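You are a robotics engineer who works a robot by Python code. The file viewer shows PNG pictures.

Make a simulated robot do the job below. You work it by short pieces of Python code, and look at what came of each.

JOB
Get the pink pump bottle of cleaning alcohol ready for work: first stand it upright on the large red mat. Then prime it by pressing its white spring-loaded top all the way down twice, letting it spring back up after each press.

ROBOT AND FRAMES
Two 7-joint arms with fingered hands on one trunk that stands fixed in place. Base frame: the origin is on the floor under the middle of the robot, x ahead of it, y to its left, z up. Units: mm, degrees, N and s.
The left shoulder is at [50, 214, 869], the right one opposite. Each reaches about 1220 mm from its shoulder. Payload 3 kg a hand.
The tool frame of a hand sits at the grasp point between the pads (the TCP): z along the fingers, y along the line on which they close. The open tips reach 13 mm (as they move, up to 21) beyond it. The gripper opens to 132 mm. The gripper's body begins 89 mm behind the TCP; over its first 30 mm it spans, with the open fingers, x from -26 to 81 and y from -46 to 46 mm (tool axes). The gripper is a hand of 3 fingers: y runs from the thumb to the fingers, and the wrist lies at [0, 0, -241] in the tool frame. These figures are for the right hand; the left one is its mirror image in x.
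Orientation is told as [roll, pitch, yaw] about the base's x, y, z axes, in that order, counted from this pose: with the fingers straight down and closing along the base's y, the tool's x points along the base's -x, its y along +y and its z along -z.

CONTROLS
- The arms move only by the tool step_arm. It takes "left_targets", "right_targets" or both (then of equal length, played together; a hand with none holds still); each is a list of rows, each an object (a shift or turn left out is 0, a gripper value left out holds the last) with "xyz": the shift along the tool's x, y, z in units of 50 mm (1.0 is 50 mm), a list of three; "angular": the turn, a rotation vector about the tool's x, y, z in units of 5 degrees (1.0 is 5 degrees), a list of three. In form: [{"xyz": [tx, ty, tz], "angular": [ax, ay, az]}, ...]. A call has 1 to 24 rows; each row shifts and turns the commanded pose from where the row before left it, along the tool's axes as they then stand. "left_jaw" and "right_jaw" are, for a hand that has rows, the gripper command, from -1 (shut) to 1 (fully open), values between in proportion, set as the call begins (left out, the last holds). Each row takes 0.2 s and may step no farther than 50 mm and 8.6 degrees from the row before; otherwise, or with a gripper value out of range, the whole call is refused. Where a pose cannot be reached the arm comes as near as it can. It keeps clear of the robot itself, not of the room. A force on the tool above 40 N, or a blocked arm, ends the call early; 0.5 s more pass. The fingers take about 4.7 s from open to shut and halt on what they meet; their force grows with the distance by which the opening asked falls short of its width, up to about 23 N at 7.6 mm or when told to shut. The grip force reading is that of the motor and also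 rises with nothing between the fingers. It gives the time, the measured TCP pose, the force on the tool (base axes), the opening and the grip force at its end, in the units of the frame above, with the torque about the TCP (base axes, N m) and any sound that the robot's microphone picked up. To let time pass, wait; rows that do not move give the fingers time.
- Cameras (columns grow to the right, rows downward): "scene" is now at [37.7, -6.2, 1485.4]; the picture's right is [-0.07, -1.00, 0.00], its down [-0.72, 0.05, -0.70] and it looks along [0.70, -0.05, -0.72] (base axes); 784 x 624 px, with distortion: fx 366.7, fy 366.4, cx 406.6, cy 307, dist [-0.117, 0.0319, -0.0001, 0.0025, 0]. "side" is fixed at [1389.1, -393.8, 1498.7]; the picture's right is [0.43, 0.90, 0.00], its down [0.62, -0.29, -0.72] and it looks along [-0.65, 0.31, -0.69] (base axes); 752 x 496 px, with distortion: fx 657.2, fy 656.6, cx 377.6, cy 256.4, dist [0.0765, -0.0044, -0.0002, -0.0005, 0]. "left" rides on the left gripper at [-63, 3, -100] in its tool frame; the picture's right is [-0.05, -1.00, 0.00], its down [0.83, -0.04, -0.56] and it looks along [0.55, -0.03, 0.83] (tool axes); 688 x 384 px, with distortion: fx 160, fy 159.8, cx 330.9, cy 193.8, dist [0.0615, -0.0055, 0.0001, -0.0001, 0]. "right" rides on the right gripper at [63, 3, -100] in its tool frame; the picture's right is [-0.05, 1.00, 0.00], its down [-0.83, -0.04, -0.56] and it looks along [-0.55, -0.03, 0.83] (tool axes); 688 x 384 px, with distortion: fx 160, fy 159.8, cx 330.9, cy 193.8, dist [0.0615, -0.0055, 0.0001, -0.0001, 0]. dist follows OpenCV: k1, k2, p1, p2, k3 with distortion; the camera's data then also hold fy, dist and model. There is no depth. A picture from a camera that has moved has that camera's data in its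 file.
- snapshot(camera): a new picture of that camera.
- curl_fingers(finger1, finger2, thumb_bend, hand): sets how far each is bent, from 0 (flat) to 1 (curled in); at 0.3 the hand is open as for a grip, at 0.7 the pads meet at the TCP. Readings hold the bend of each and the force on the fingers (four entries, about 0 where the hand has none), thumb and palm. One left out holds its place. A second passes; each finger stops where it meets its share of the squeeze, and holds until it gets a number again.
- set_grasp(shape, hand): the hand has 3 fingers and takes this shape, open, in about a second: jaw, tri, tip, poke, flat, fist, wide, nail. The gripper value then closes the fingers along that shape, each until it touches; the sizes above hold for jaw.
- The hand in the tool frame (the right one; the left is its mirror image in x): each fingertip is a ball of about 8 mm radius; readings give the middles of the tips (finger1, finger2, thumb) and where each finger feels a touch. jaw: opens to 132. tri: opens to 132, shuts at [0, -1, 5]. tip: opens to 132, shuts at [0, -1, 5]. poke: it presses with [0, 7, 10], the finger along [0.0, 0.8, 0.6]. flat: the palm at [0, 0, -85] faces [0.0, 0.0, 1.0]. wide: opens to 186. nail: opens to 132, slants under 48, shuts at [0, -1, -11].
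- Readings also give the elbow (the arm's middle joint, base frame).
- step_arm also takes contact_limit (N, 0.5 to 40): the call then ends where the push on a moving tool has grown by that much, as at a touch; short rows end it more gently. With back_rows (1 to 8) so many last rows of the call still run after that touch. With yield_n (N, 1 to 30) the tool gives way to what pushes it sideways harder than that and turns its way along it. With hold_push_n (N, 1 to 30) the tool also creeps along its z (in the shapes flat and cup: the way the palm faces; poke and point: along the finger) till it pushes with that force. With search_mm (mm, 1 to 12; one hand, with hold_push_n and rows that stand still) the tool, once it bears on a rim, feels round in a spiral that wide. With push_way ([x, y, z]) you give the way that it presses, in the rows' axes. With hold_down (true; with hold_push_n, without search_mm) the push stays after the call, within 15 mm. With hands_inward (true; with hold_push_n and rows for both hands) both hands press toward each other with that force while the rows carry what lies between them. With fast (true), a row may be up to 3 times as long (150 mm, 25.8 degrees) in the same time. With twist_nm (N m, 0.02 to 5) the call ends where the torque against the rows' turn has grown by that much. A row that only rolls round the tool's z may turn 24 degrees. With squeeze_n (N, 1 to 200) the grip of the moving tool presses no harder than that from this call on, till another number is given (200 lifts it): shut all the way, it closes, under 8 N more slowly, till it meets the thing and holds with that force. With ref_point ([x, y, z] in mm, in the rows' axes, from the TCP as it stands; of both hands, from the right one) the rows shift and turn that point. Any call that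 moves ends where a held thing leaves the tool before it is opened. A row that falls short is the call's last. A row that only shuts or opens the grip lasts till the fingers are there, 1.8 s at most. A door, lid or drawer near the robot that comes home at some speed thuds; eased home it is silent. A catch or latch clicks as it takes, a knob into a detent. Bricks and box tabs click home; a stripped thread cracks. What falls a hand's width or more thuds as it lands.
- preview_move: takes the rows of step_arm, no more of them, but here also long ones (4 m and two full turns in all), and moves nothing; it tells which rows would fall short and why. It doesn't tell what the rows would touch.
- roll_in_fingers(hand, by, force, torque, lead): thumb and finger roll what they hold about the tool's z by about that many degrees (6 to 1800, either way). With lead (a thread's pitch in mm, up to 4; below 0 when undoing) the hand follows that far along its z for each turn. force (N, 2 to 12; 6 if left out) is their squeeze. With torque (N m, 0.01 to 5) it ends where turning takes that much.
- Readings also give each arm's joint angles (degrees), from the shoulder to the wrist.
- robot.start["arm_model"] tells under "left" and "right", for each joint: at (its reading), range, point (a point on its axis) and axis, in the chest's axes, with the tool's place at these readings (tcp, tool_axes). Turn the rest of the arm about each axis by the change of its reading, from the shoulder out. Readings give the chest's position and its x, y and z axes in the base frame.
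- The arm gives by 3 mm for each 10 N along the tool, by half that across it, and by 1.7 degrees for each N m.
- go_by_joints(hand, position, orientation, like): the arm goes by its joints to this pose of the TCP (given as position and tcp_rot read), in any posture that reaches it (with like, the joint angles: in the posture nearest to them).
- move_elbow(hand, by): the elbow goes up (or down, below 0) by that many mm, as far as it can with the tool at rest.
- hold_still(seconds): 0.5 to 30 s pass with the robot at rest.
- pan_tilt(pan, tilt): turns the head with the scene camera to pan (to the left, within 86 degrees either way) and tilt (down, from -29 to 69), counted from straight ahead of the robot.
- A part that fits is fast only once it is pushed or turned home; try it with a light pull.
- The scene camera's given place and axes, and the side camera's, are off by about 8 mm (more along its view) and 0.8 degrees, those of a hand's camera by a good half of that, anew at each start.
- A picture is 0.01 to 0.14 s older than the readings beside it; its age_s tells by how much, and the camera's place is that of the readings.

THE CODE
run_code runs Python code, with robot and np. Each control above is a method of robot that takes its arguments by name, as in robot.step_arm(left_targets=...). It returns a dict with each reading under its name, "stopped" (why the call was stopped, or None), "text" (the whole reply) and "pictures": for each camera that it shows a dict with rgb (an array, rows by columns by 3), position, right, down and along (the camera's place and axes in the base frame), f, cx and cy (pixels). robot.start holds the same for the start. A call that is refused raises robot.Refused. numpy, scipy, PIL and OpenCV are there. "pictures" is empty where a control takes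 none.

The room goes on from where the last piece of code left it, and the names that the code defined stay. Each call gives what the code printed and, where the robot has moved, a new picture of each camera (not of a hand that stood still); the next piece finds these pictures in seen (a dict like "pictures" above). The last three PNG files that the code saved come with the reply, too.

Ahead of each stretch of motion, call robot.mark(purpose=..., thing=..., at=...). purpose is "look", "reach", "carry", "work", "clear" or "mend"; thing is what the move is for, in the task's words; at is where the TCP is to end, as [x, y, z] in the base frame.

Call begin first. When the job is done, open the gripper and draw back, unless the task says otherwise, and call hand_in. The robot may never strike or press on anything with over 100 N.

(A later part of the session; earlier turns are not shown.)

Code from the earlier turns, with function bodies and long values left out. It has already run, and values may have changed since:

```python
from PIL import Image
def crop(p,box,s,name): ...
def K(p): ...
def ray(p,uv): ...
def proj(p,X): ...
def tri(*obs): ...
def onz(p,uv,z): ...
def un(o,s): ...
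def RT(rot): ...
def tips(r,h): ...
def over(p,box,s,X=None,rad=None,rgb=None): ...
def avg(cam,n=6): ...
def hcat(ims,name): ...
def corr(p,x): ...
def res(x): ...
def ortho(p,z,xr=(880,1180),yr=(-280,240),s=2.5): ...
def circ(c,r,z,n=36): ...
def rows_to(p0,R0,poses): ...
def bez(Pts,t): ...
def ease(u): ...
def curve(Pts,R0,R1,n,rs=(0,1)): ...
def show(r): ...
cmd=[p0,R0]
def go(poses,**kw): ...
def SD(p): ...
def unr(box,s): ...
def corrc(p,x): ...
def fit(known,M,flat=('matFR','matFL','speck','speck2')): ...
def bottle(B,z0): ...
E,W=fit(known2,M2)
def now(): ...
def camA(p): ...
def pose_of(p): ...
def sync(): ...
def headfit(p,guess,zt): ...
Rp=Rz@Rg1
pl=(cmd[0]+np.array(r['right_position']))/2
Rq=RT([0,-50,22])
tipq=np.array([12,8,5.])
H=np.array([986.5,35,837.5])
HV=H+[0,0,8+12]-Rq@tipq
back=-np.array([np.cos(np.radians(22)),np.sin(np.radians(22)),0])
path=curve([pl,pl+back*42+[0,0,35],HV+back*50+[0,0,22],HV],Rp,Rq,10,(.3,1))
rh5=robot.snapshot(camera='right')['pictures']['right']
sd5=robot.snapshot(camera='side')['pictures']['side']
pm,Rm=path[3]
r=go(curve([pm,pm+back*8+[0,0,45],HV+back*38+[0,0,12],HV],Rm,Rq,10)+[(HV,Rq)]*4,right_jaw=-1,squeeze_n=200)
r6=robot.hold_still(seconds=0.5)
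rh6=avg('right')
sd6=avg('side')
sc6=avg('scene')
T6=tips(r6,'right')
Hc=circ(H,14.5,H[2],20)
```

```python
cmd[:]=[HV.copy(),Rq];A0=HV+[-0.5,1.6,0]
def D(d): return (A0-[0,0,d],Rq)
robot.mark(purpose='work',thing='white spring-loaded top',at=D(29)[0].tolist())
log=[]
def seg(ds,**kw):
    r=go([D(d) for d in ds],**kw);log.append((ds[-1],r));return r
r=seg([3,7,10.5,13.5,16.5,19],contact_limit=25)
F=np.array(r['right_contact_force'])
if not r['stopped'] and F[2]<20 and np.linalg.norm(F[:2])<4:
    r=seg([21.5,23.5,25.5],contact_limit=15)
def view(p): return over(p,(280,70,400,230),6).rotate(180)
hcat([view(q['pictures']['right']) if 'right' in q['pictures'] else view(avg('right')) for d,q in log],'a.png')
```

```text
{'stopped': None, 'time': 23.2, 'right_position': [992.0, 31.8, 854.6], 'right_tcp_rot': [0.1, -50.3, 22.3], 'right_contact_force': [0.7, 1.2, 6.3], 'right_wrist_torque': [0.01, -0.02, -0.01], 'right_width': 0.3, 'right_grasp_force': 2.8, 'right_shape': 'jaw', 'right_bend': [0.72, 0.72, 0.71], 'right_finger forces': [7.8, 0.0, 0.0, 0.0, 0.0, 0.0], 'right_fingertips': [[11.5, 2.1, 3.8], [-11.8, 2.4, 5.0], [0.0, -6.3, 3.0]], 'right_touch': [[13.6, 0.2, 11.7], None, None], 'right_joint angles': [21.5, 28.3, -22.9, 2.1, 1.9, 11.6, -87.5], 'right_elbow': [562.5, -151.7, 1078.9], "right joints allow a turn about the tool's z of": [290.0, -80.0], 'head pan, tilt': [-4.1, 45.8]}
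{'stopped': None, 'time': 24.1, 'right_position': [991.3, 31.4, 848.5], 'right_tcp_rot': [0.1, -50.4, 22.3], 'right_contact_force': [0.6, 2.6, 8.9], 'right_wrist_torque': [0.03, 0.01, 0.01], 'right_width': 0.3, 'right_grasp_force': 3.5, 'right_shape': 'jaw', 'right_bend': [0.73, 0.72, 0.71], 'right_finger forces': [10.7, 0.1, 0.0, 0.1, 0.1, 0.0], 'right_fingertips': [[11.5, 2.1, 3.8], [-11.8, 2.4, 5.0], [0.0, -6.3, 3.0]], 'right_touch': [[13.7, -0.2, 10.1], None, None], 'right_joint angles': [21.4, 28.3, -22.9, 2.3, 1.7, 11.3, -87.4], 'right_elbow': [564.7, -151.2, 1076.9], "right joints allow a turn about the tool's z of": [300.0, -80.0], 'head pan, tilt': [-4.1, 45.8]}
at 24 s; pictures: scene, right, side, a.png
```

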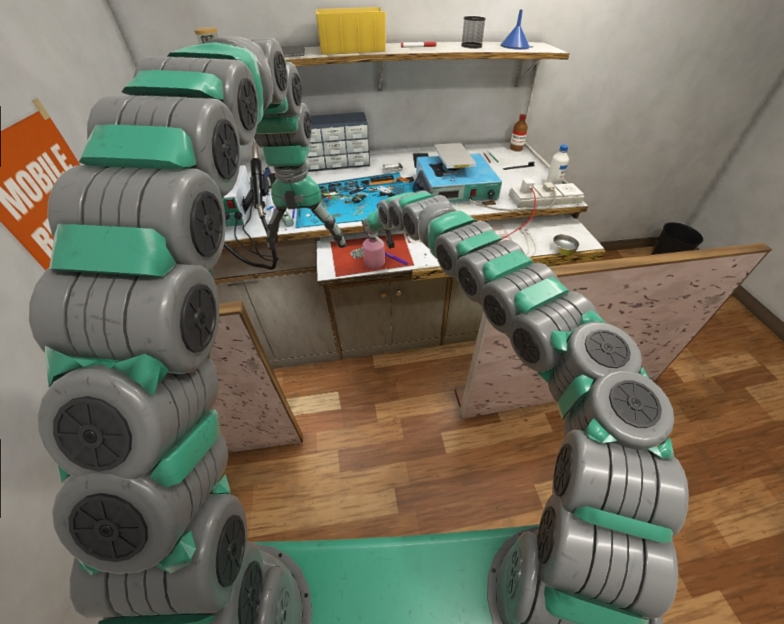

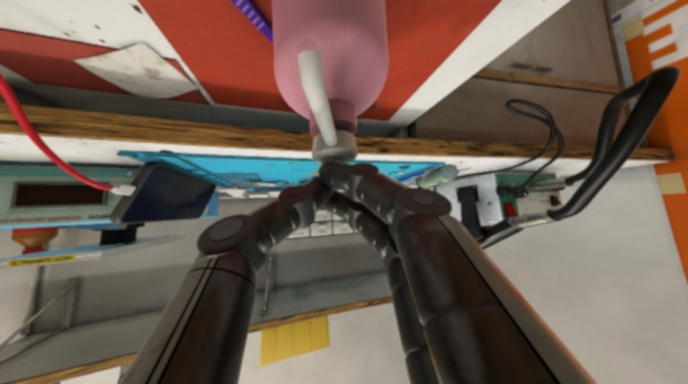

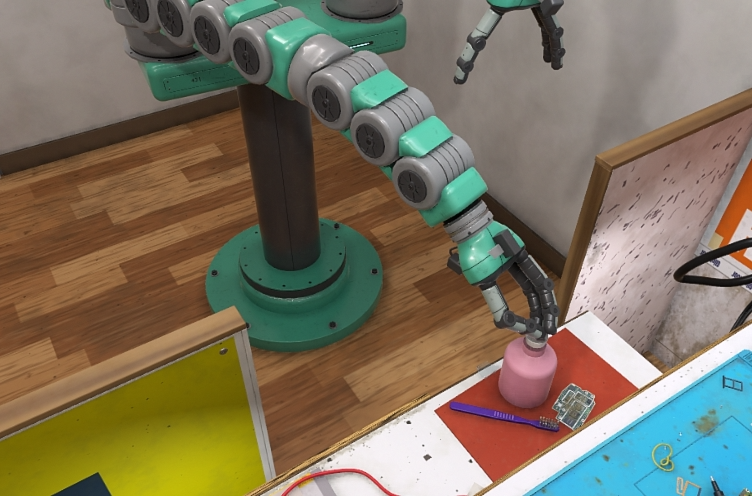

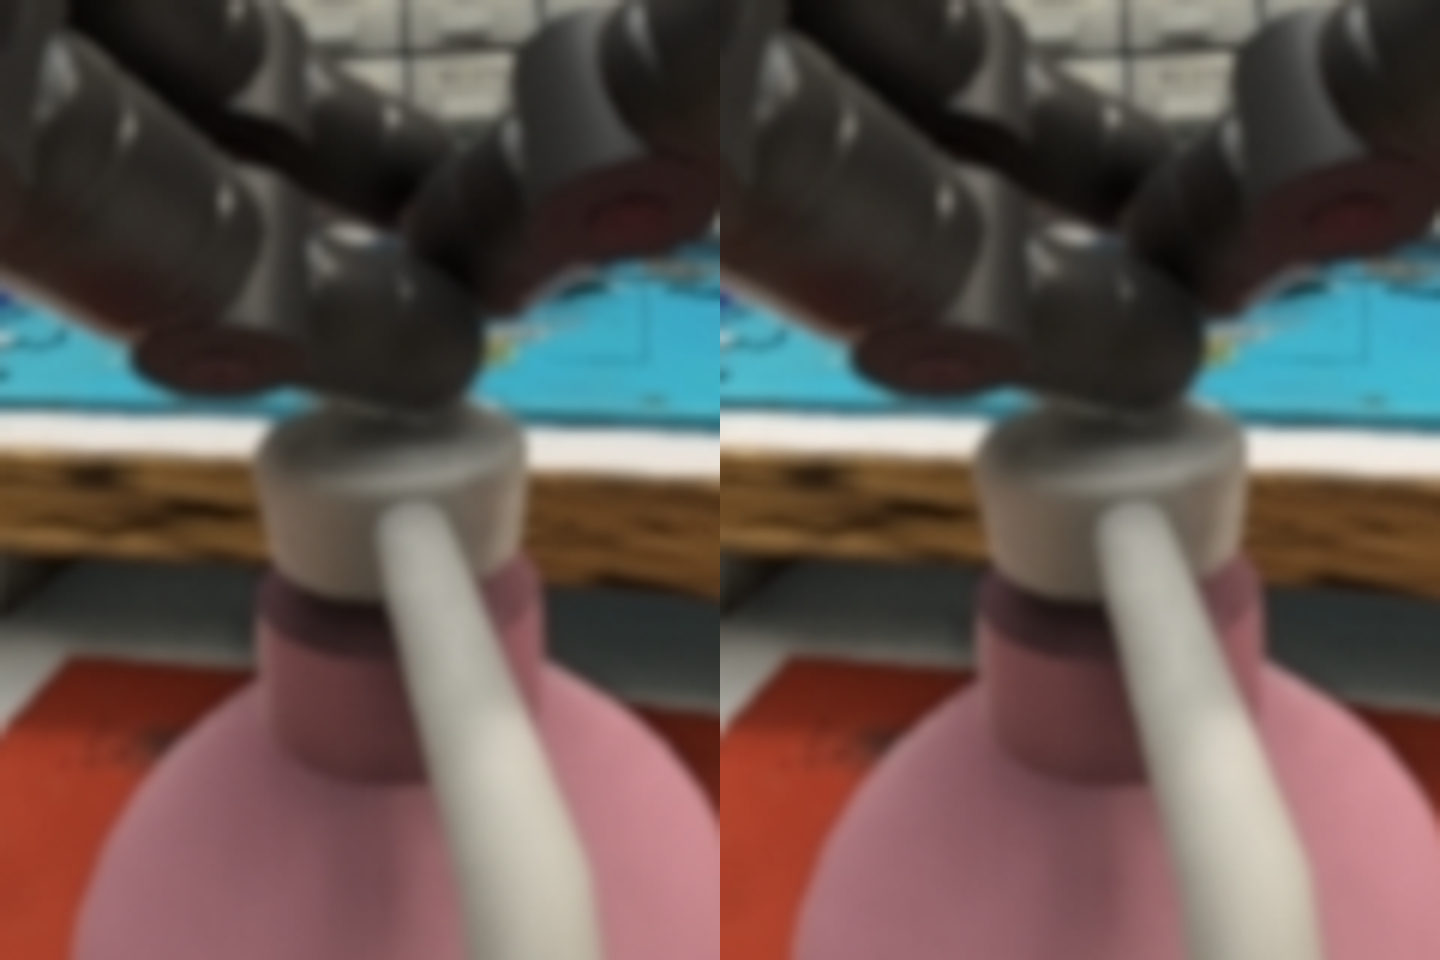

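```python
def D(d): 
    k=np.interp(d,[25.5,27,34],[0,.5,1.4]);return (A0+[k,k*.9,-d],Rq)
r=seg([27,28.5,30,31],contact_limit=14);v=[view(avg('right'))]
F=np.array(r['right_contact_force'])
if not r['stopped'] and F[2]<17 and np.linalg.norm(F[:2])<3.5:
    r=seg([32,33,33.7],contact_limit=14);v.append(view(avg('right')))
hcat(v,'a.png')
sd7=avg('side')
hcat([over(sd6,(480,280,580,420),7),over(sd7,(480,280,580,420),7)],'b.png')
```

```text
{'stopped': None, 'time': 27.9, 'right_position': [992.3, 33.0, 845.5], 'right_tcp_rot': [0.1, -50.4, 22.3], 'right_contact_force': [-0.8, 0.5, 14.6], 'right_wrist_torque': [0.03, -0.01, -0.03], 'right_width': 0.3, 'right_grasp_force': 2.7, 'right_shape': 'jaw', 'right_bend': [0.73, 0.72, 0.71], 'right_finger forces': [17.6, 0.1, 0.0, 0.0, 0.0, 0.0], 'right_fingertips': [[12.5, 1.1, 3.4], [-11.8, 2.4, 5.0], [0.5, -7.1, 2.9]], 'right_touch': [[15.0, -1.8, 11.1], None, None], 'right_joint angles': [21.1, 28.5, -22.7, 2.3, 1.4, 11.3, -87.4], 'right_elbow': [566.5, -151.5, 1075.8], "right joints allow a turn about the tool's z of": [300.0, -80.0], 'head pan, tilt': [-4.1, 45.8]}
{'stopped': None, 'time': 28.9, 'right_position': [991.8, 34.4, 845.0], 'right_tcp_rot': [0.1, -50.3, 22.4], 'right_contact_force': [-1.7, 1.5, 19.7], 'right_wrist_torque': [-0.02, 0.03, 0.02], 'right_width': 0.3, 'right_grasp_force': 3.1, 'right_shape': 'jaw', 'right_bend': [0.74, 0.72, 0.71], 'right_finger forces': [21.6, 0.0, 0.0, 0.0, 0.0, 0.0], 'right_fingertips': [[12.3, -0.1, 2.6], [-11.8, 2.4, 5.0], [0.5, -7.1, 2.9]], 'right_touch': [[14.4, -2.1, 9.2], None, None], 'right_joint angles': [21.0, 28.5, -22.7, 2.3, 1.3, 11.2, -87.4], 'right_elbow': [566.5, -151.5, 1075.8], "right joints allow a turn about the tool's z of": [300.0, -80.0], 'head pan, tilt': [-4.1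, 45.8]}
at 29 s; pictures: scene, right, side, a.png, b.png
```

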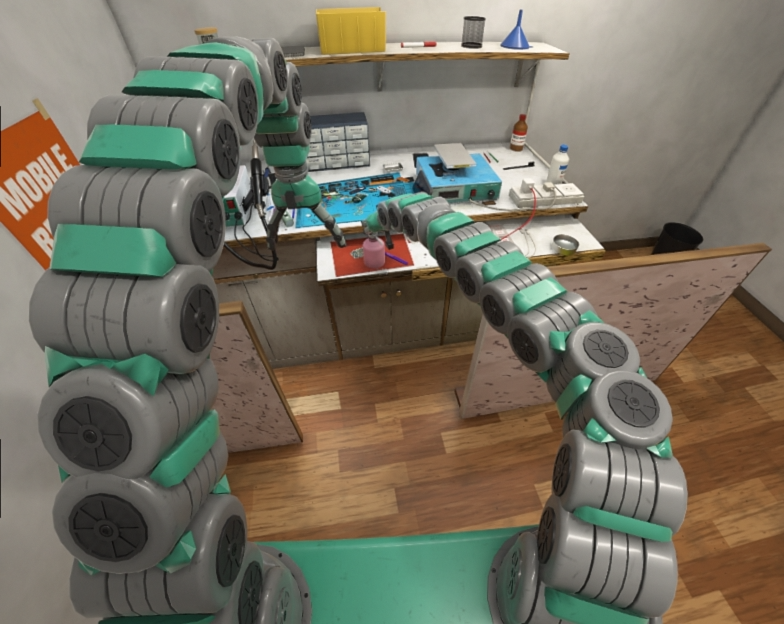

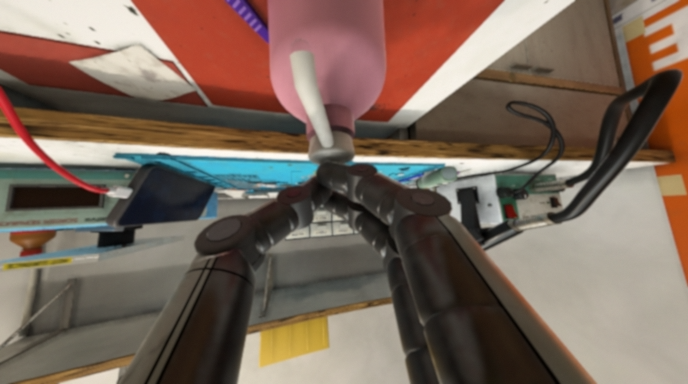

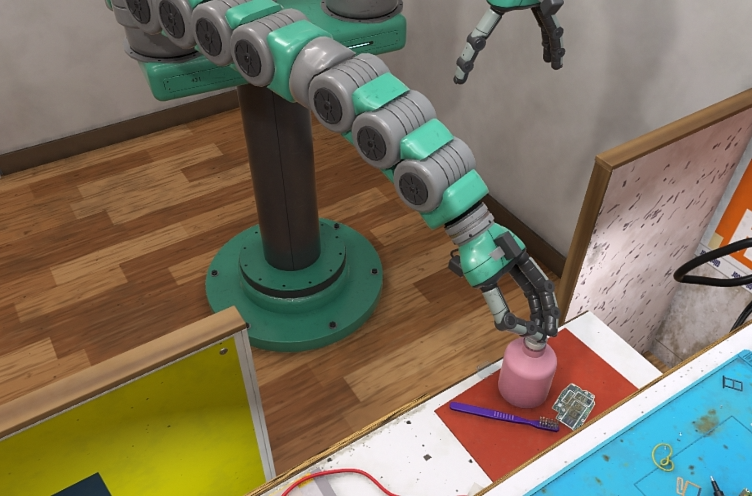

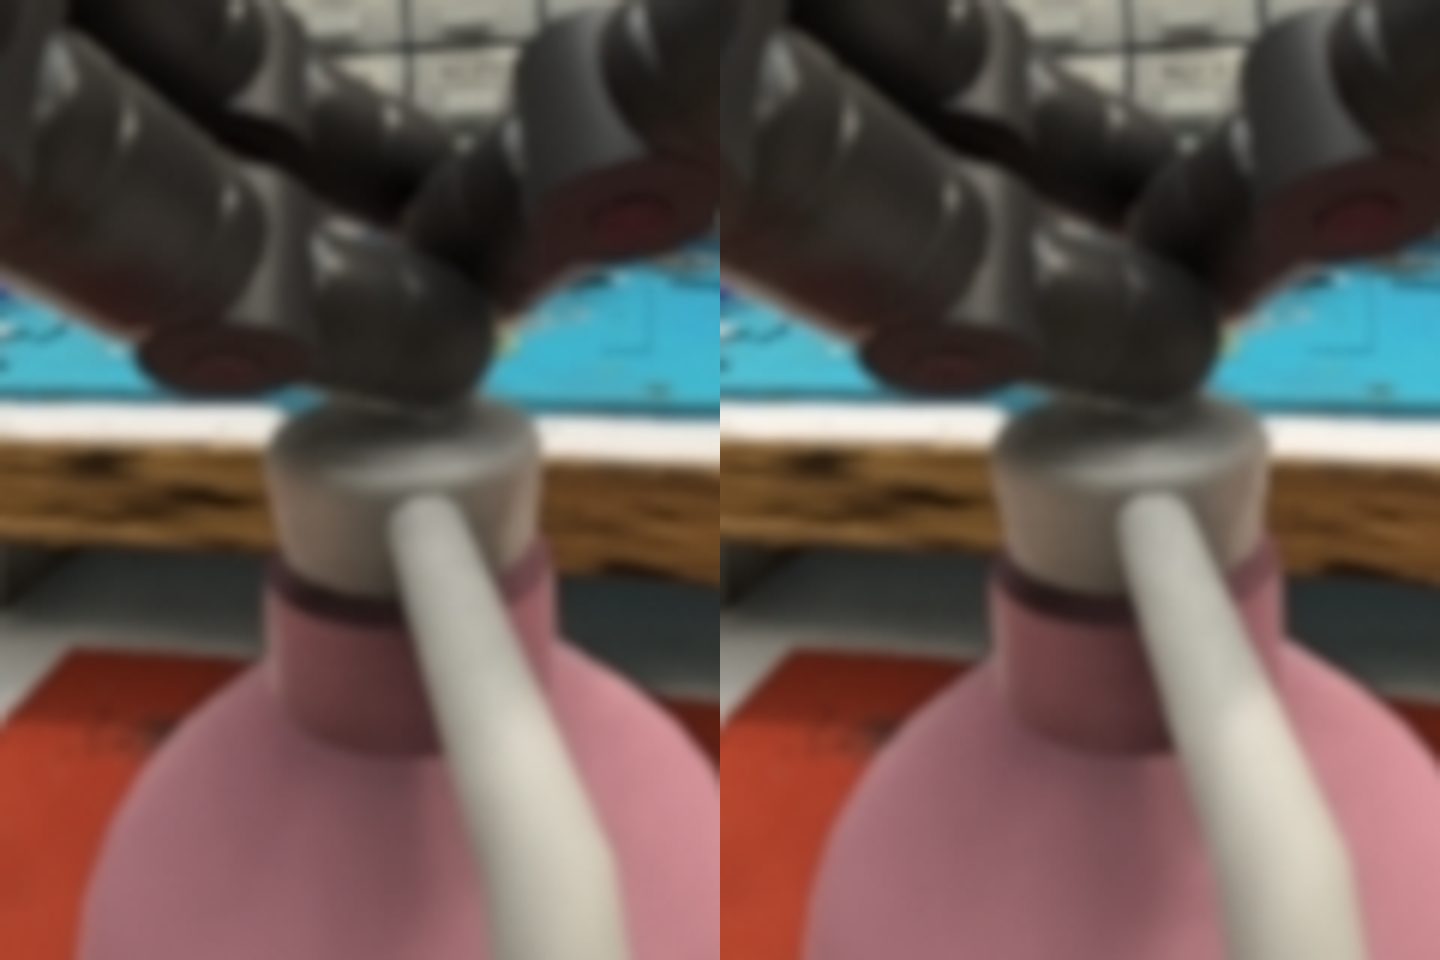

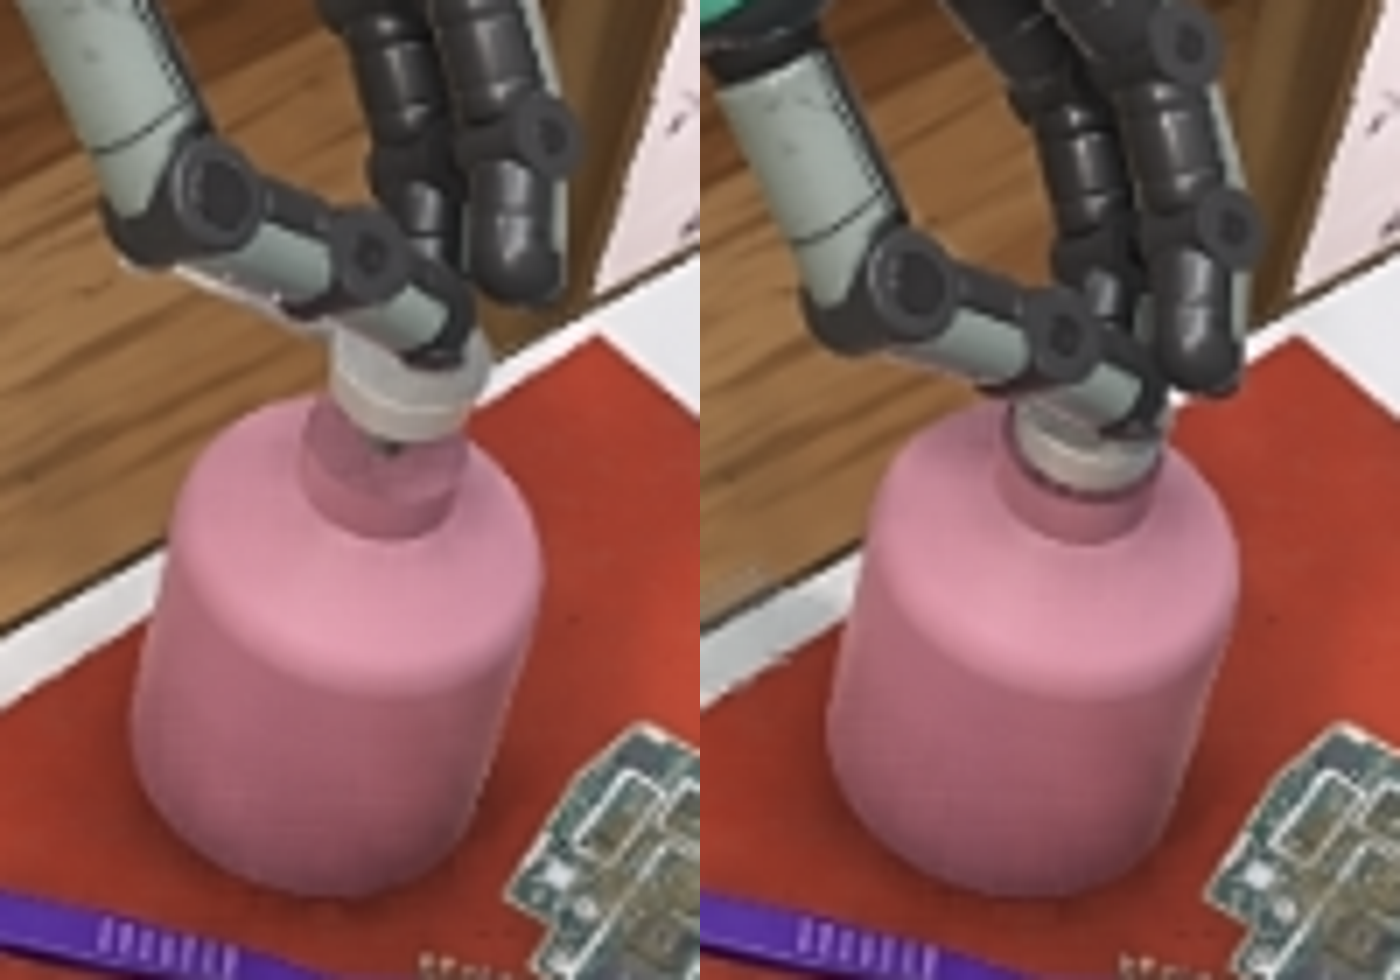

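```python
robot.mark(purpose='work',thing='white spring-loaded top',at=D(6)[0].tolist())
r=seg([31,27,22,16,10,6])
sd8=avg('side');rh8=avg('right')
hcat([view(rh6),view(rh8)],'a.png');hcat([over(sd6,(480,280,580,420),7),over(sd8,(480,280,580,420),7)],'b.png')
```

```text
{'stopped': None, 'time': 31.2, 'right_position': [991.4, 31.2, 864.5], 'right_tcp_rot': [0.2, -50.1, 22.2], 'right_contact_force': [0.3, -0.4, 0.0], 'right_wrist_torque': [0.02, 0.01, -0.02], 'right_width': 0.3, 'right_grasp_force': 2.7, 'right_shape': 'jaw', 'right_bend': [0.72, 0.72, 0.71], 'right_finger forces': [0.1, 0.0, 0.0, 0.0, 0.1, 0.0], 'right_fingertips': [[12.7, 1.4, 4.1], [-11.8, 2.4, 5.0], [0.5, -7.1, 2.9]], 'right_joint angles': [21.7, 28.1, -23.0, 1.8, 2.1, 12.2, -87.4], 'right_elbow': [565.9, -150.1, 1086.4], "right joints allow a turn about the tool's z of": [290.0, -80.0], 'head pan, tilt': [-4.1, 45.8]}
at 31 s; pictures: scene, right, side, a.png, b.png
```

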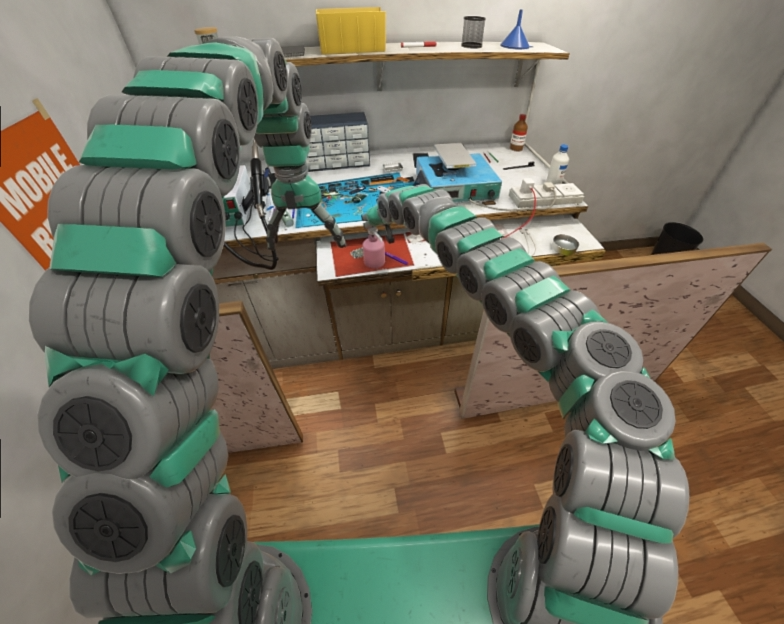

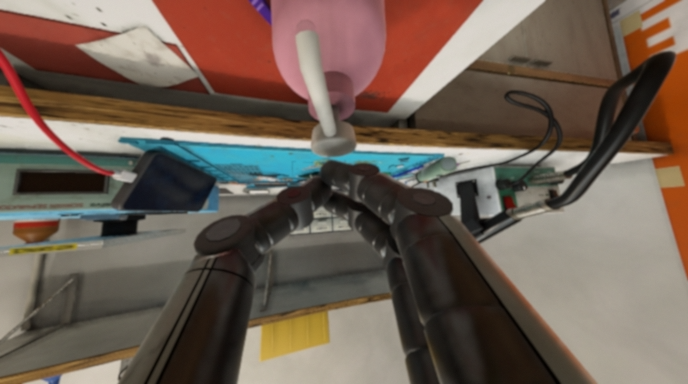

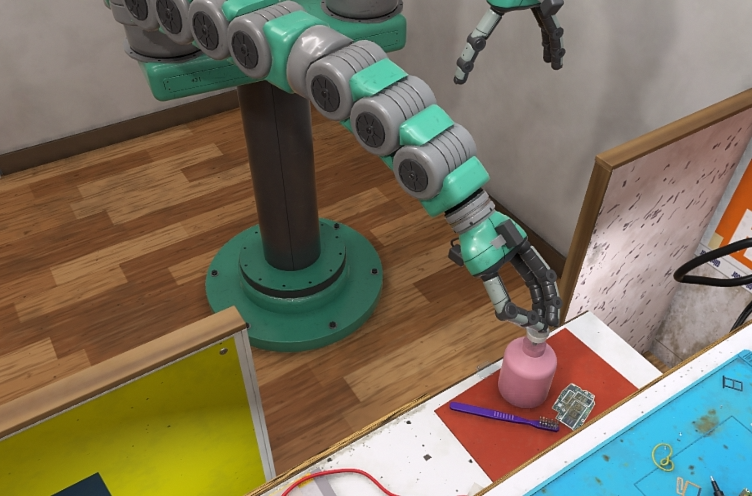

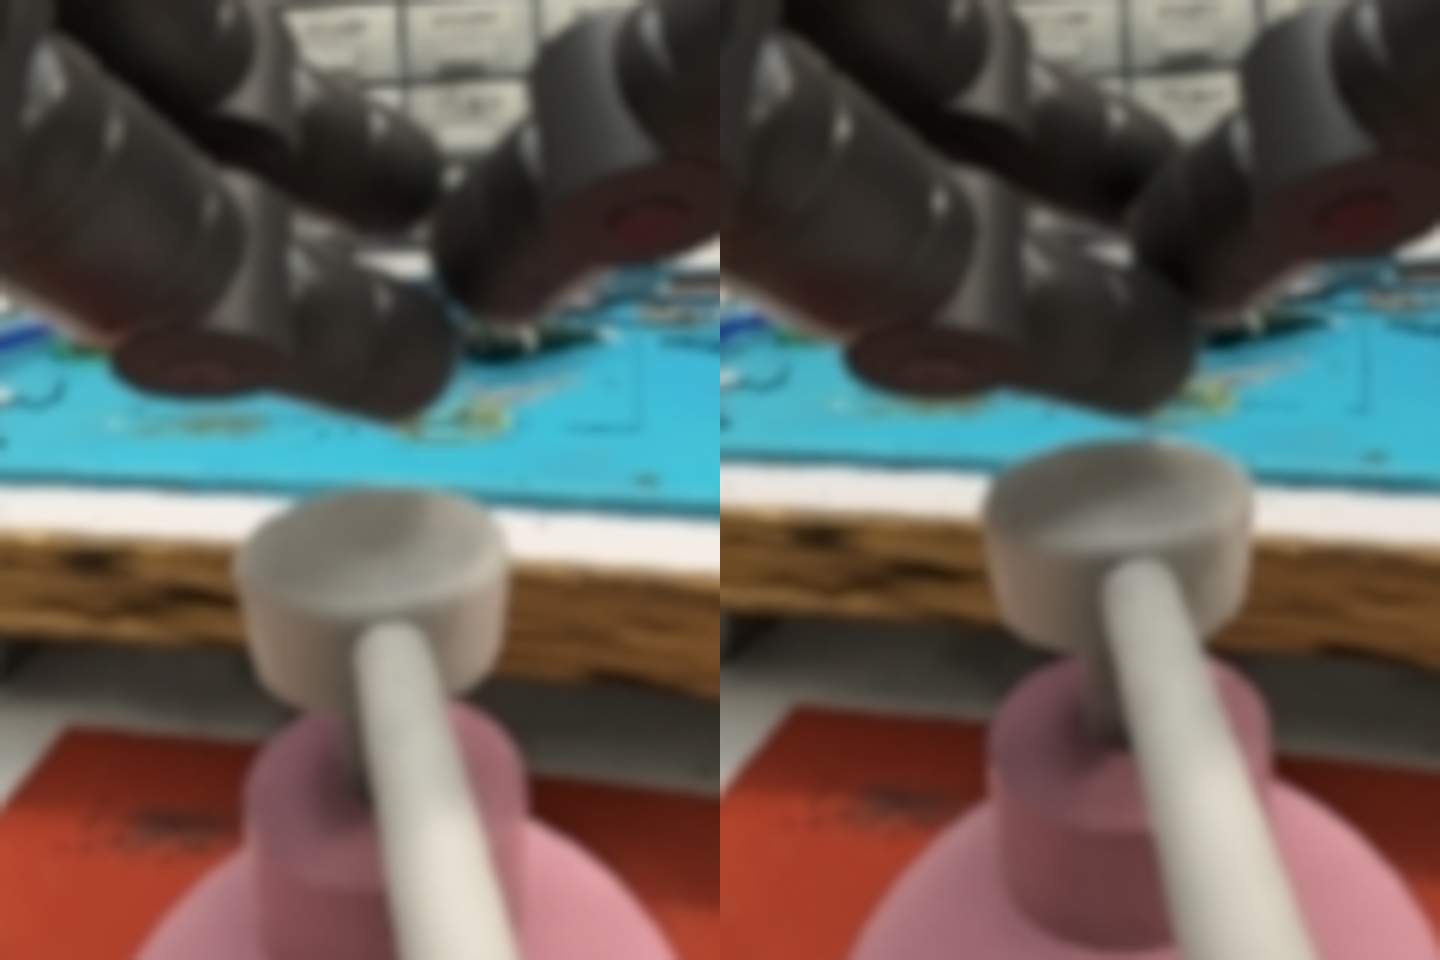

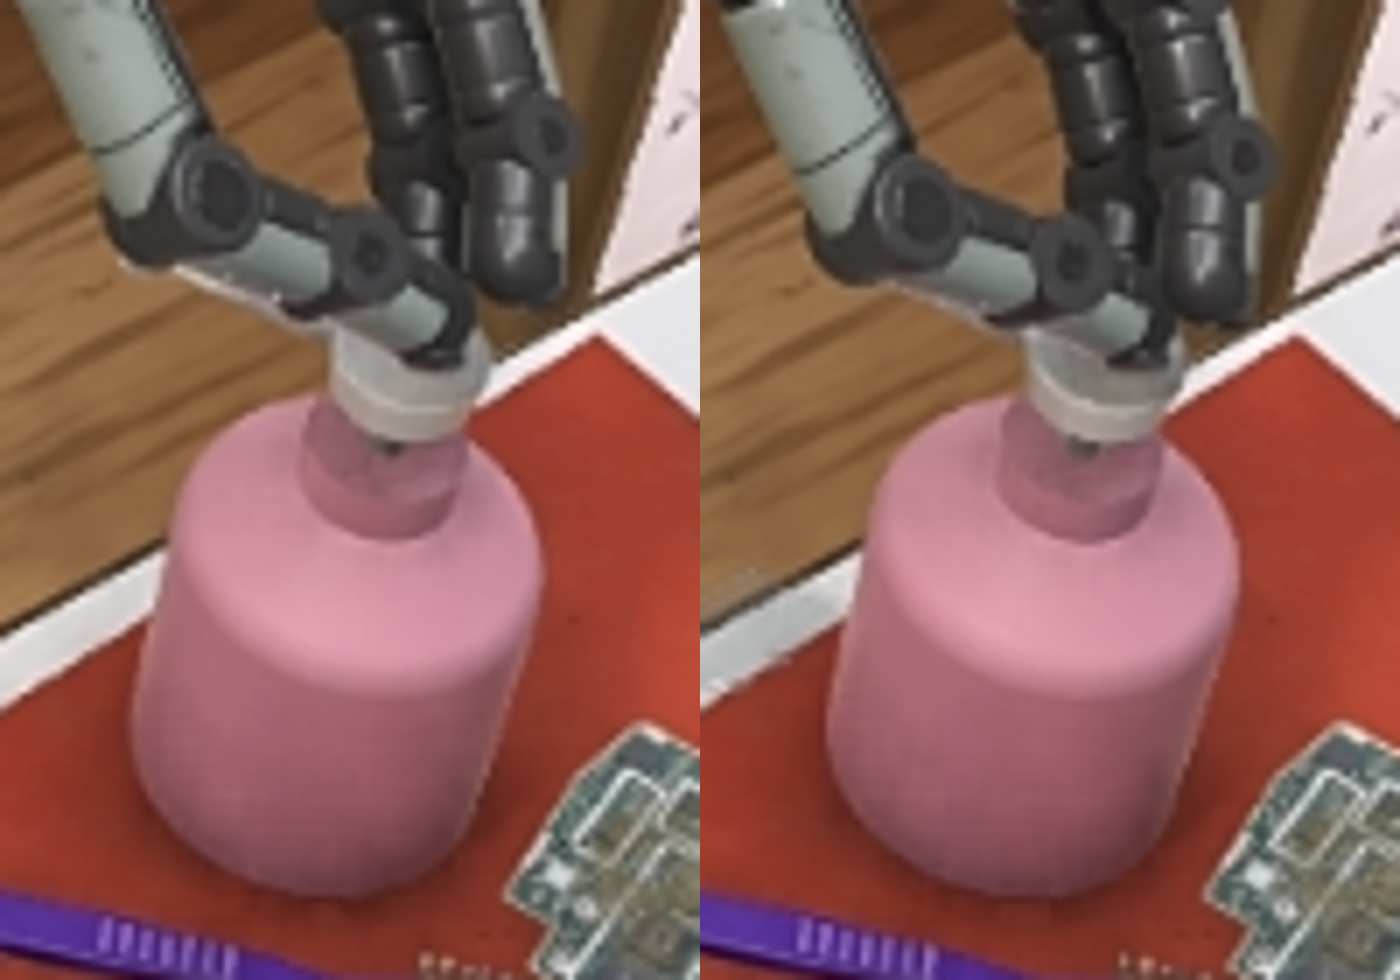

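```python
hcat([over(sd6,(450,330,530,400),10),over(sd8,(450,330,530,400),10)],'a.png')
df=np.abs(sd8['rgb'].astype(int)-sd6['rgb'].astype(int)).max(2)
Image.fromarray(np.clip(df*6,0,255).astype(np.uint8)).resize((1504,992)).save('b.png')
sc8=avg('scene')
hcat([over(sc6,(310,220,430,440),5),over(sc8,(310,220,430,440),5)],'c.png')
```

```text
at 31 s; pictures: a.png, b.png, c.png
```

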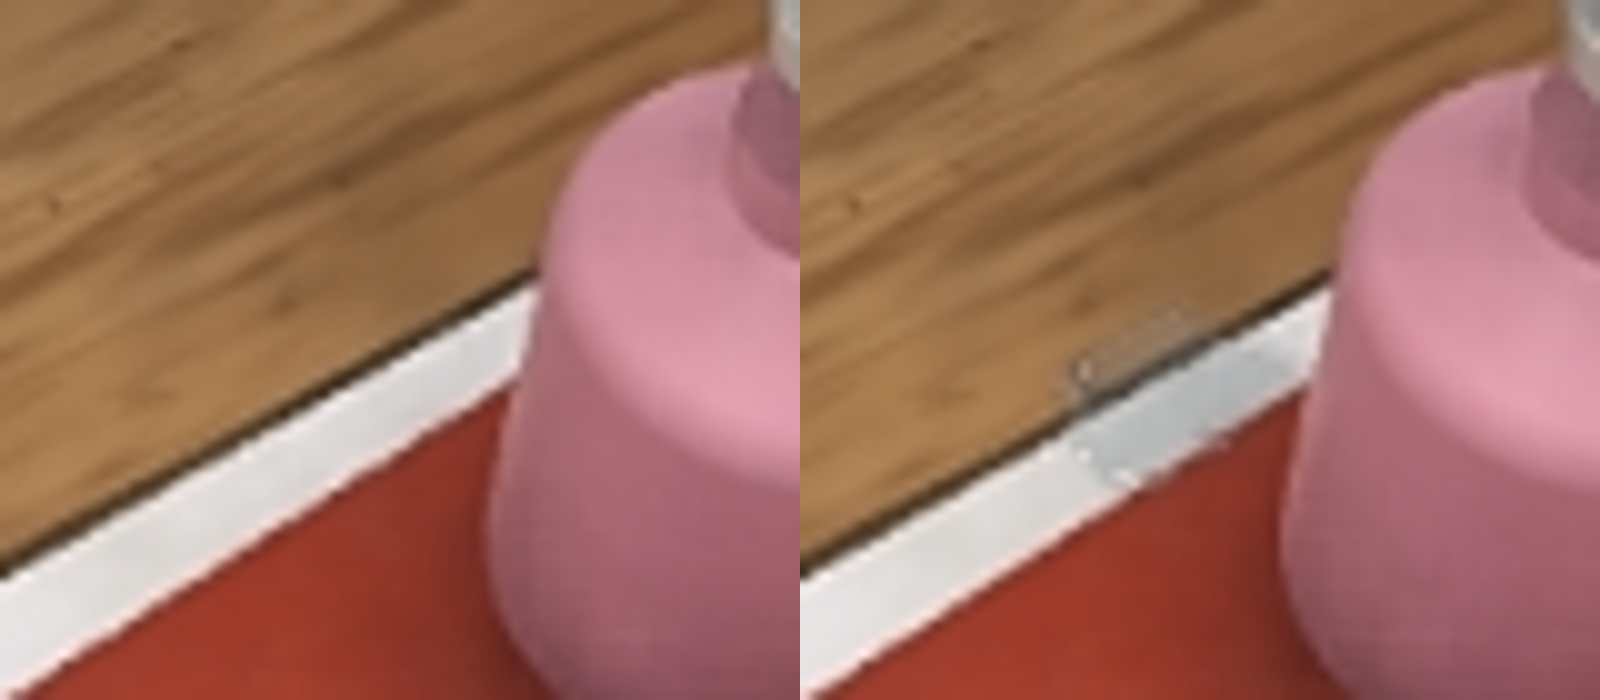

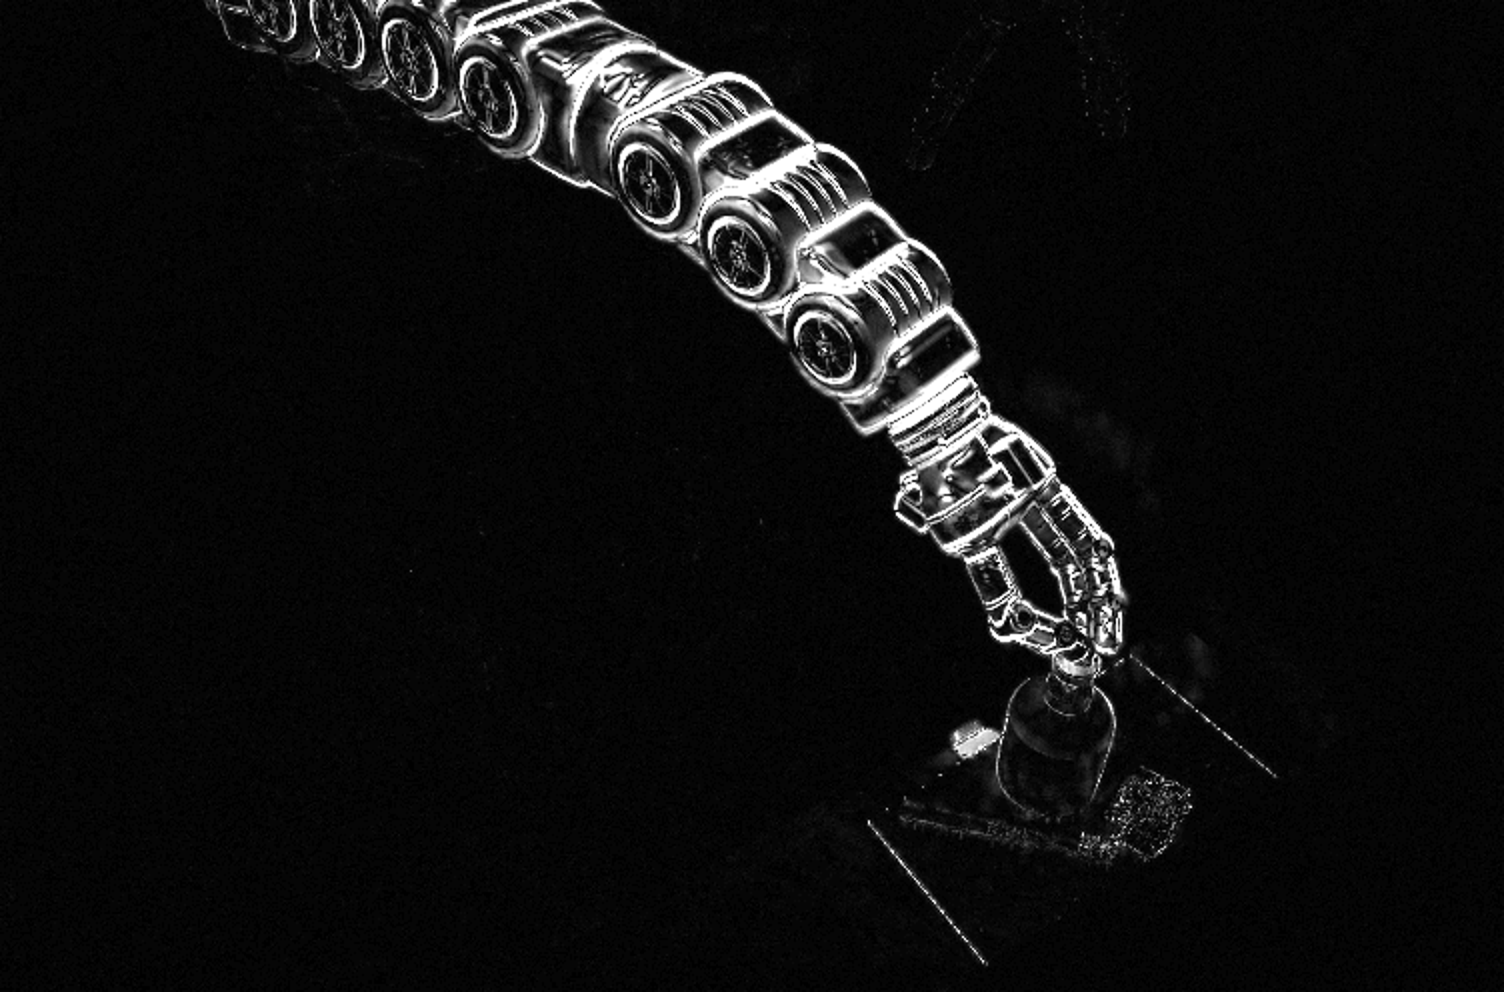

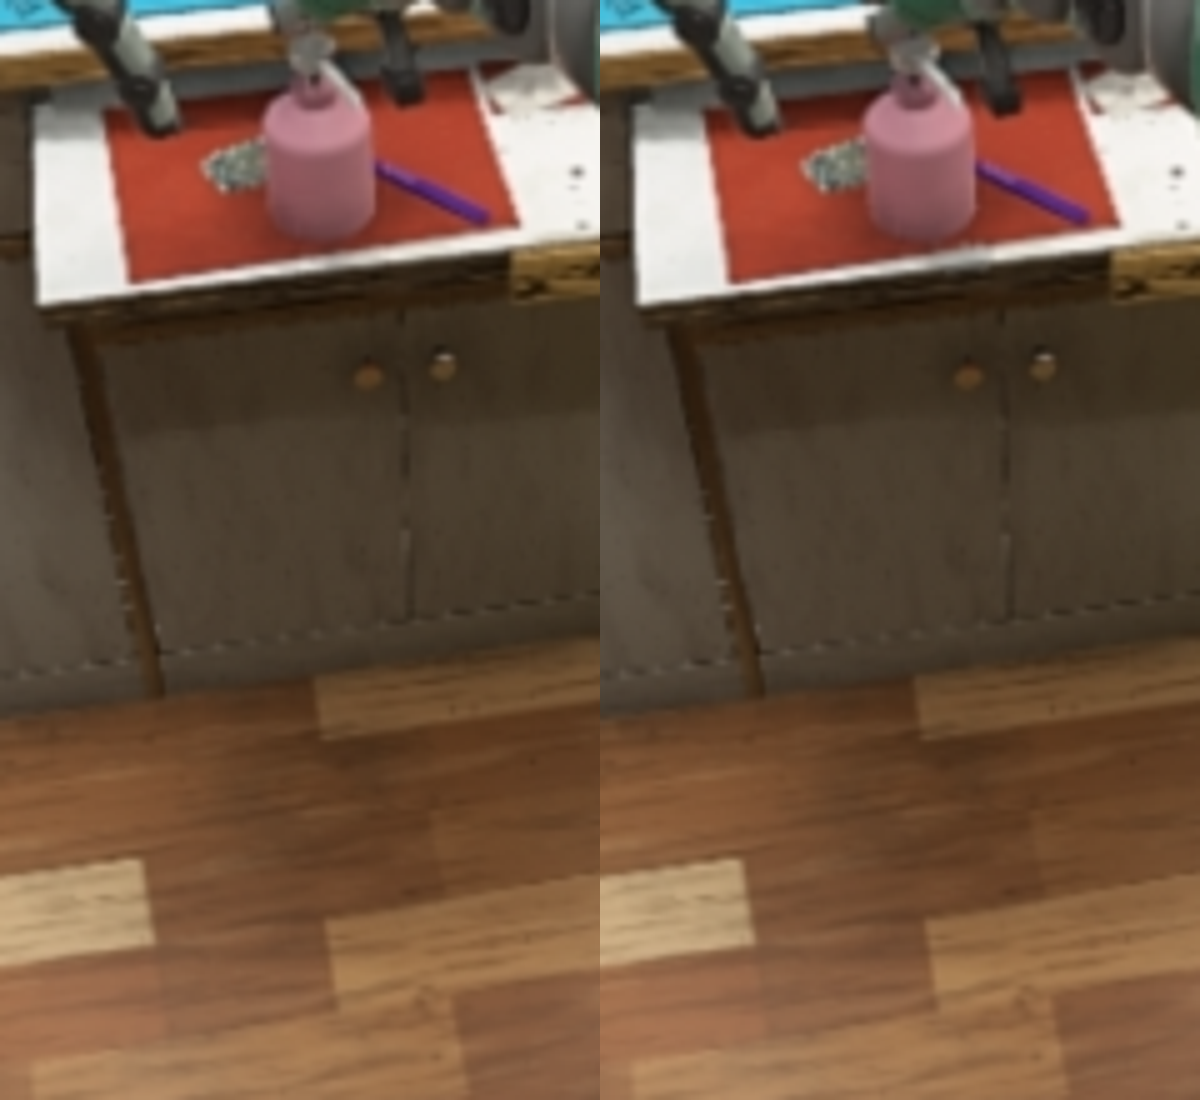

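```python
def D(d): 
    k=np.interp(d,[13,25.5,34],[0,.6,1.5]);return (A0+[k*.8,k*1.2,-d],Rq)
robot.mark(purpose='work',thing='white spring-loaded top',at=D(33.5)[0].tolist())
r=seg([9,12.5,16,19.5,23,26,28.5,30.5,32.2,33.5],contact_limit=28)
rh9=avg('right');sd9=avg('side')
hcat([v[-1],view(rh9)],'a.png');hcat([over(sd7,(470,280,580,420),7),over(sd9,(470,280,580,420),7)],'b.png')
```

```text
{'stopped': None, 'time': 33.5, 'right_position': [992.5, 34.6, 844.6], 'right_tcp_rot': [0.2, -50.4, 22.4], 'right_contact_force': [-0.5, 1.2, 18.0], 'right_wrist_torque': [0.01, 0.0, 0.0], 'right_width': 0.3, 'right_grasp_force': 3.0, 'right_shape': 'jaw', 'right_bend': [0.74, 0.72, 0.71], 'right_finger forces': [21.2, 0.0, 0.0, 0.1, 0.0, 0.1], 'right_fingertips': [[11.7, -0.4, 3.7], [-11.8, 2.4, 5.0], [0.5, -7.1, 2.9]], 'right_touch': [[14.5, -2.1, 9.5], None, None], 'right_joint angles': [21.0, 28.5, -22.7, 2.3, 1.2, 11.2, -87.3], 'right_elbow': [565.2, -147.4, 1071.4], "right joints allow a turn about the tool's z of": [300.0, -80.0], 'head pan, tilt': [-4.1, 45.8]}
at 34 s; pictures: scene, right, side, a.png, b.png
```

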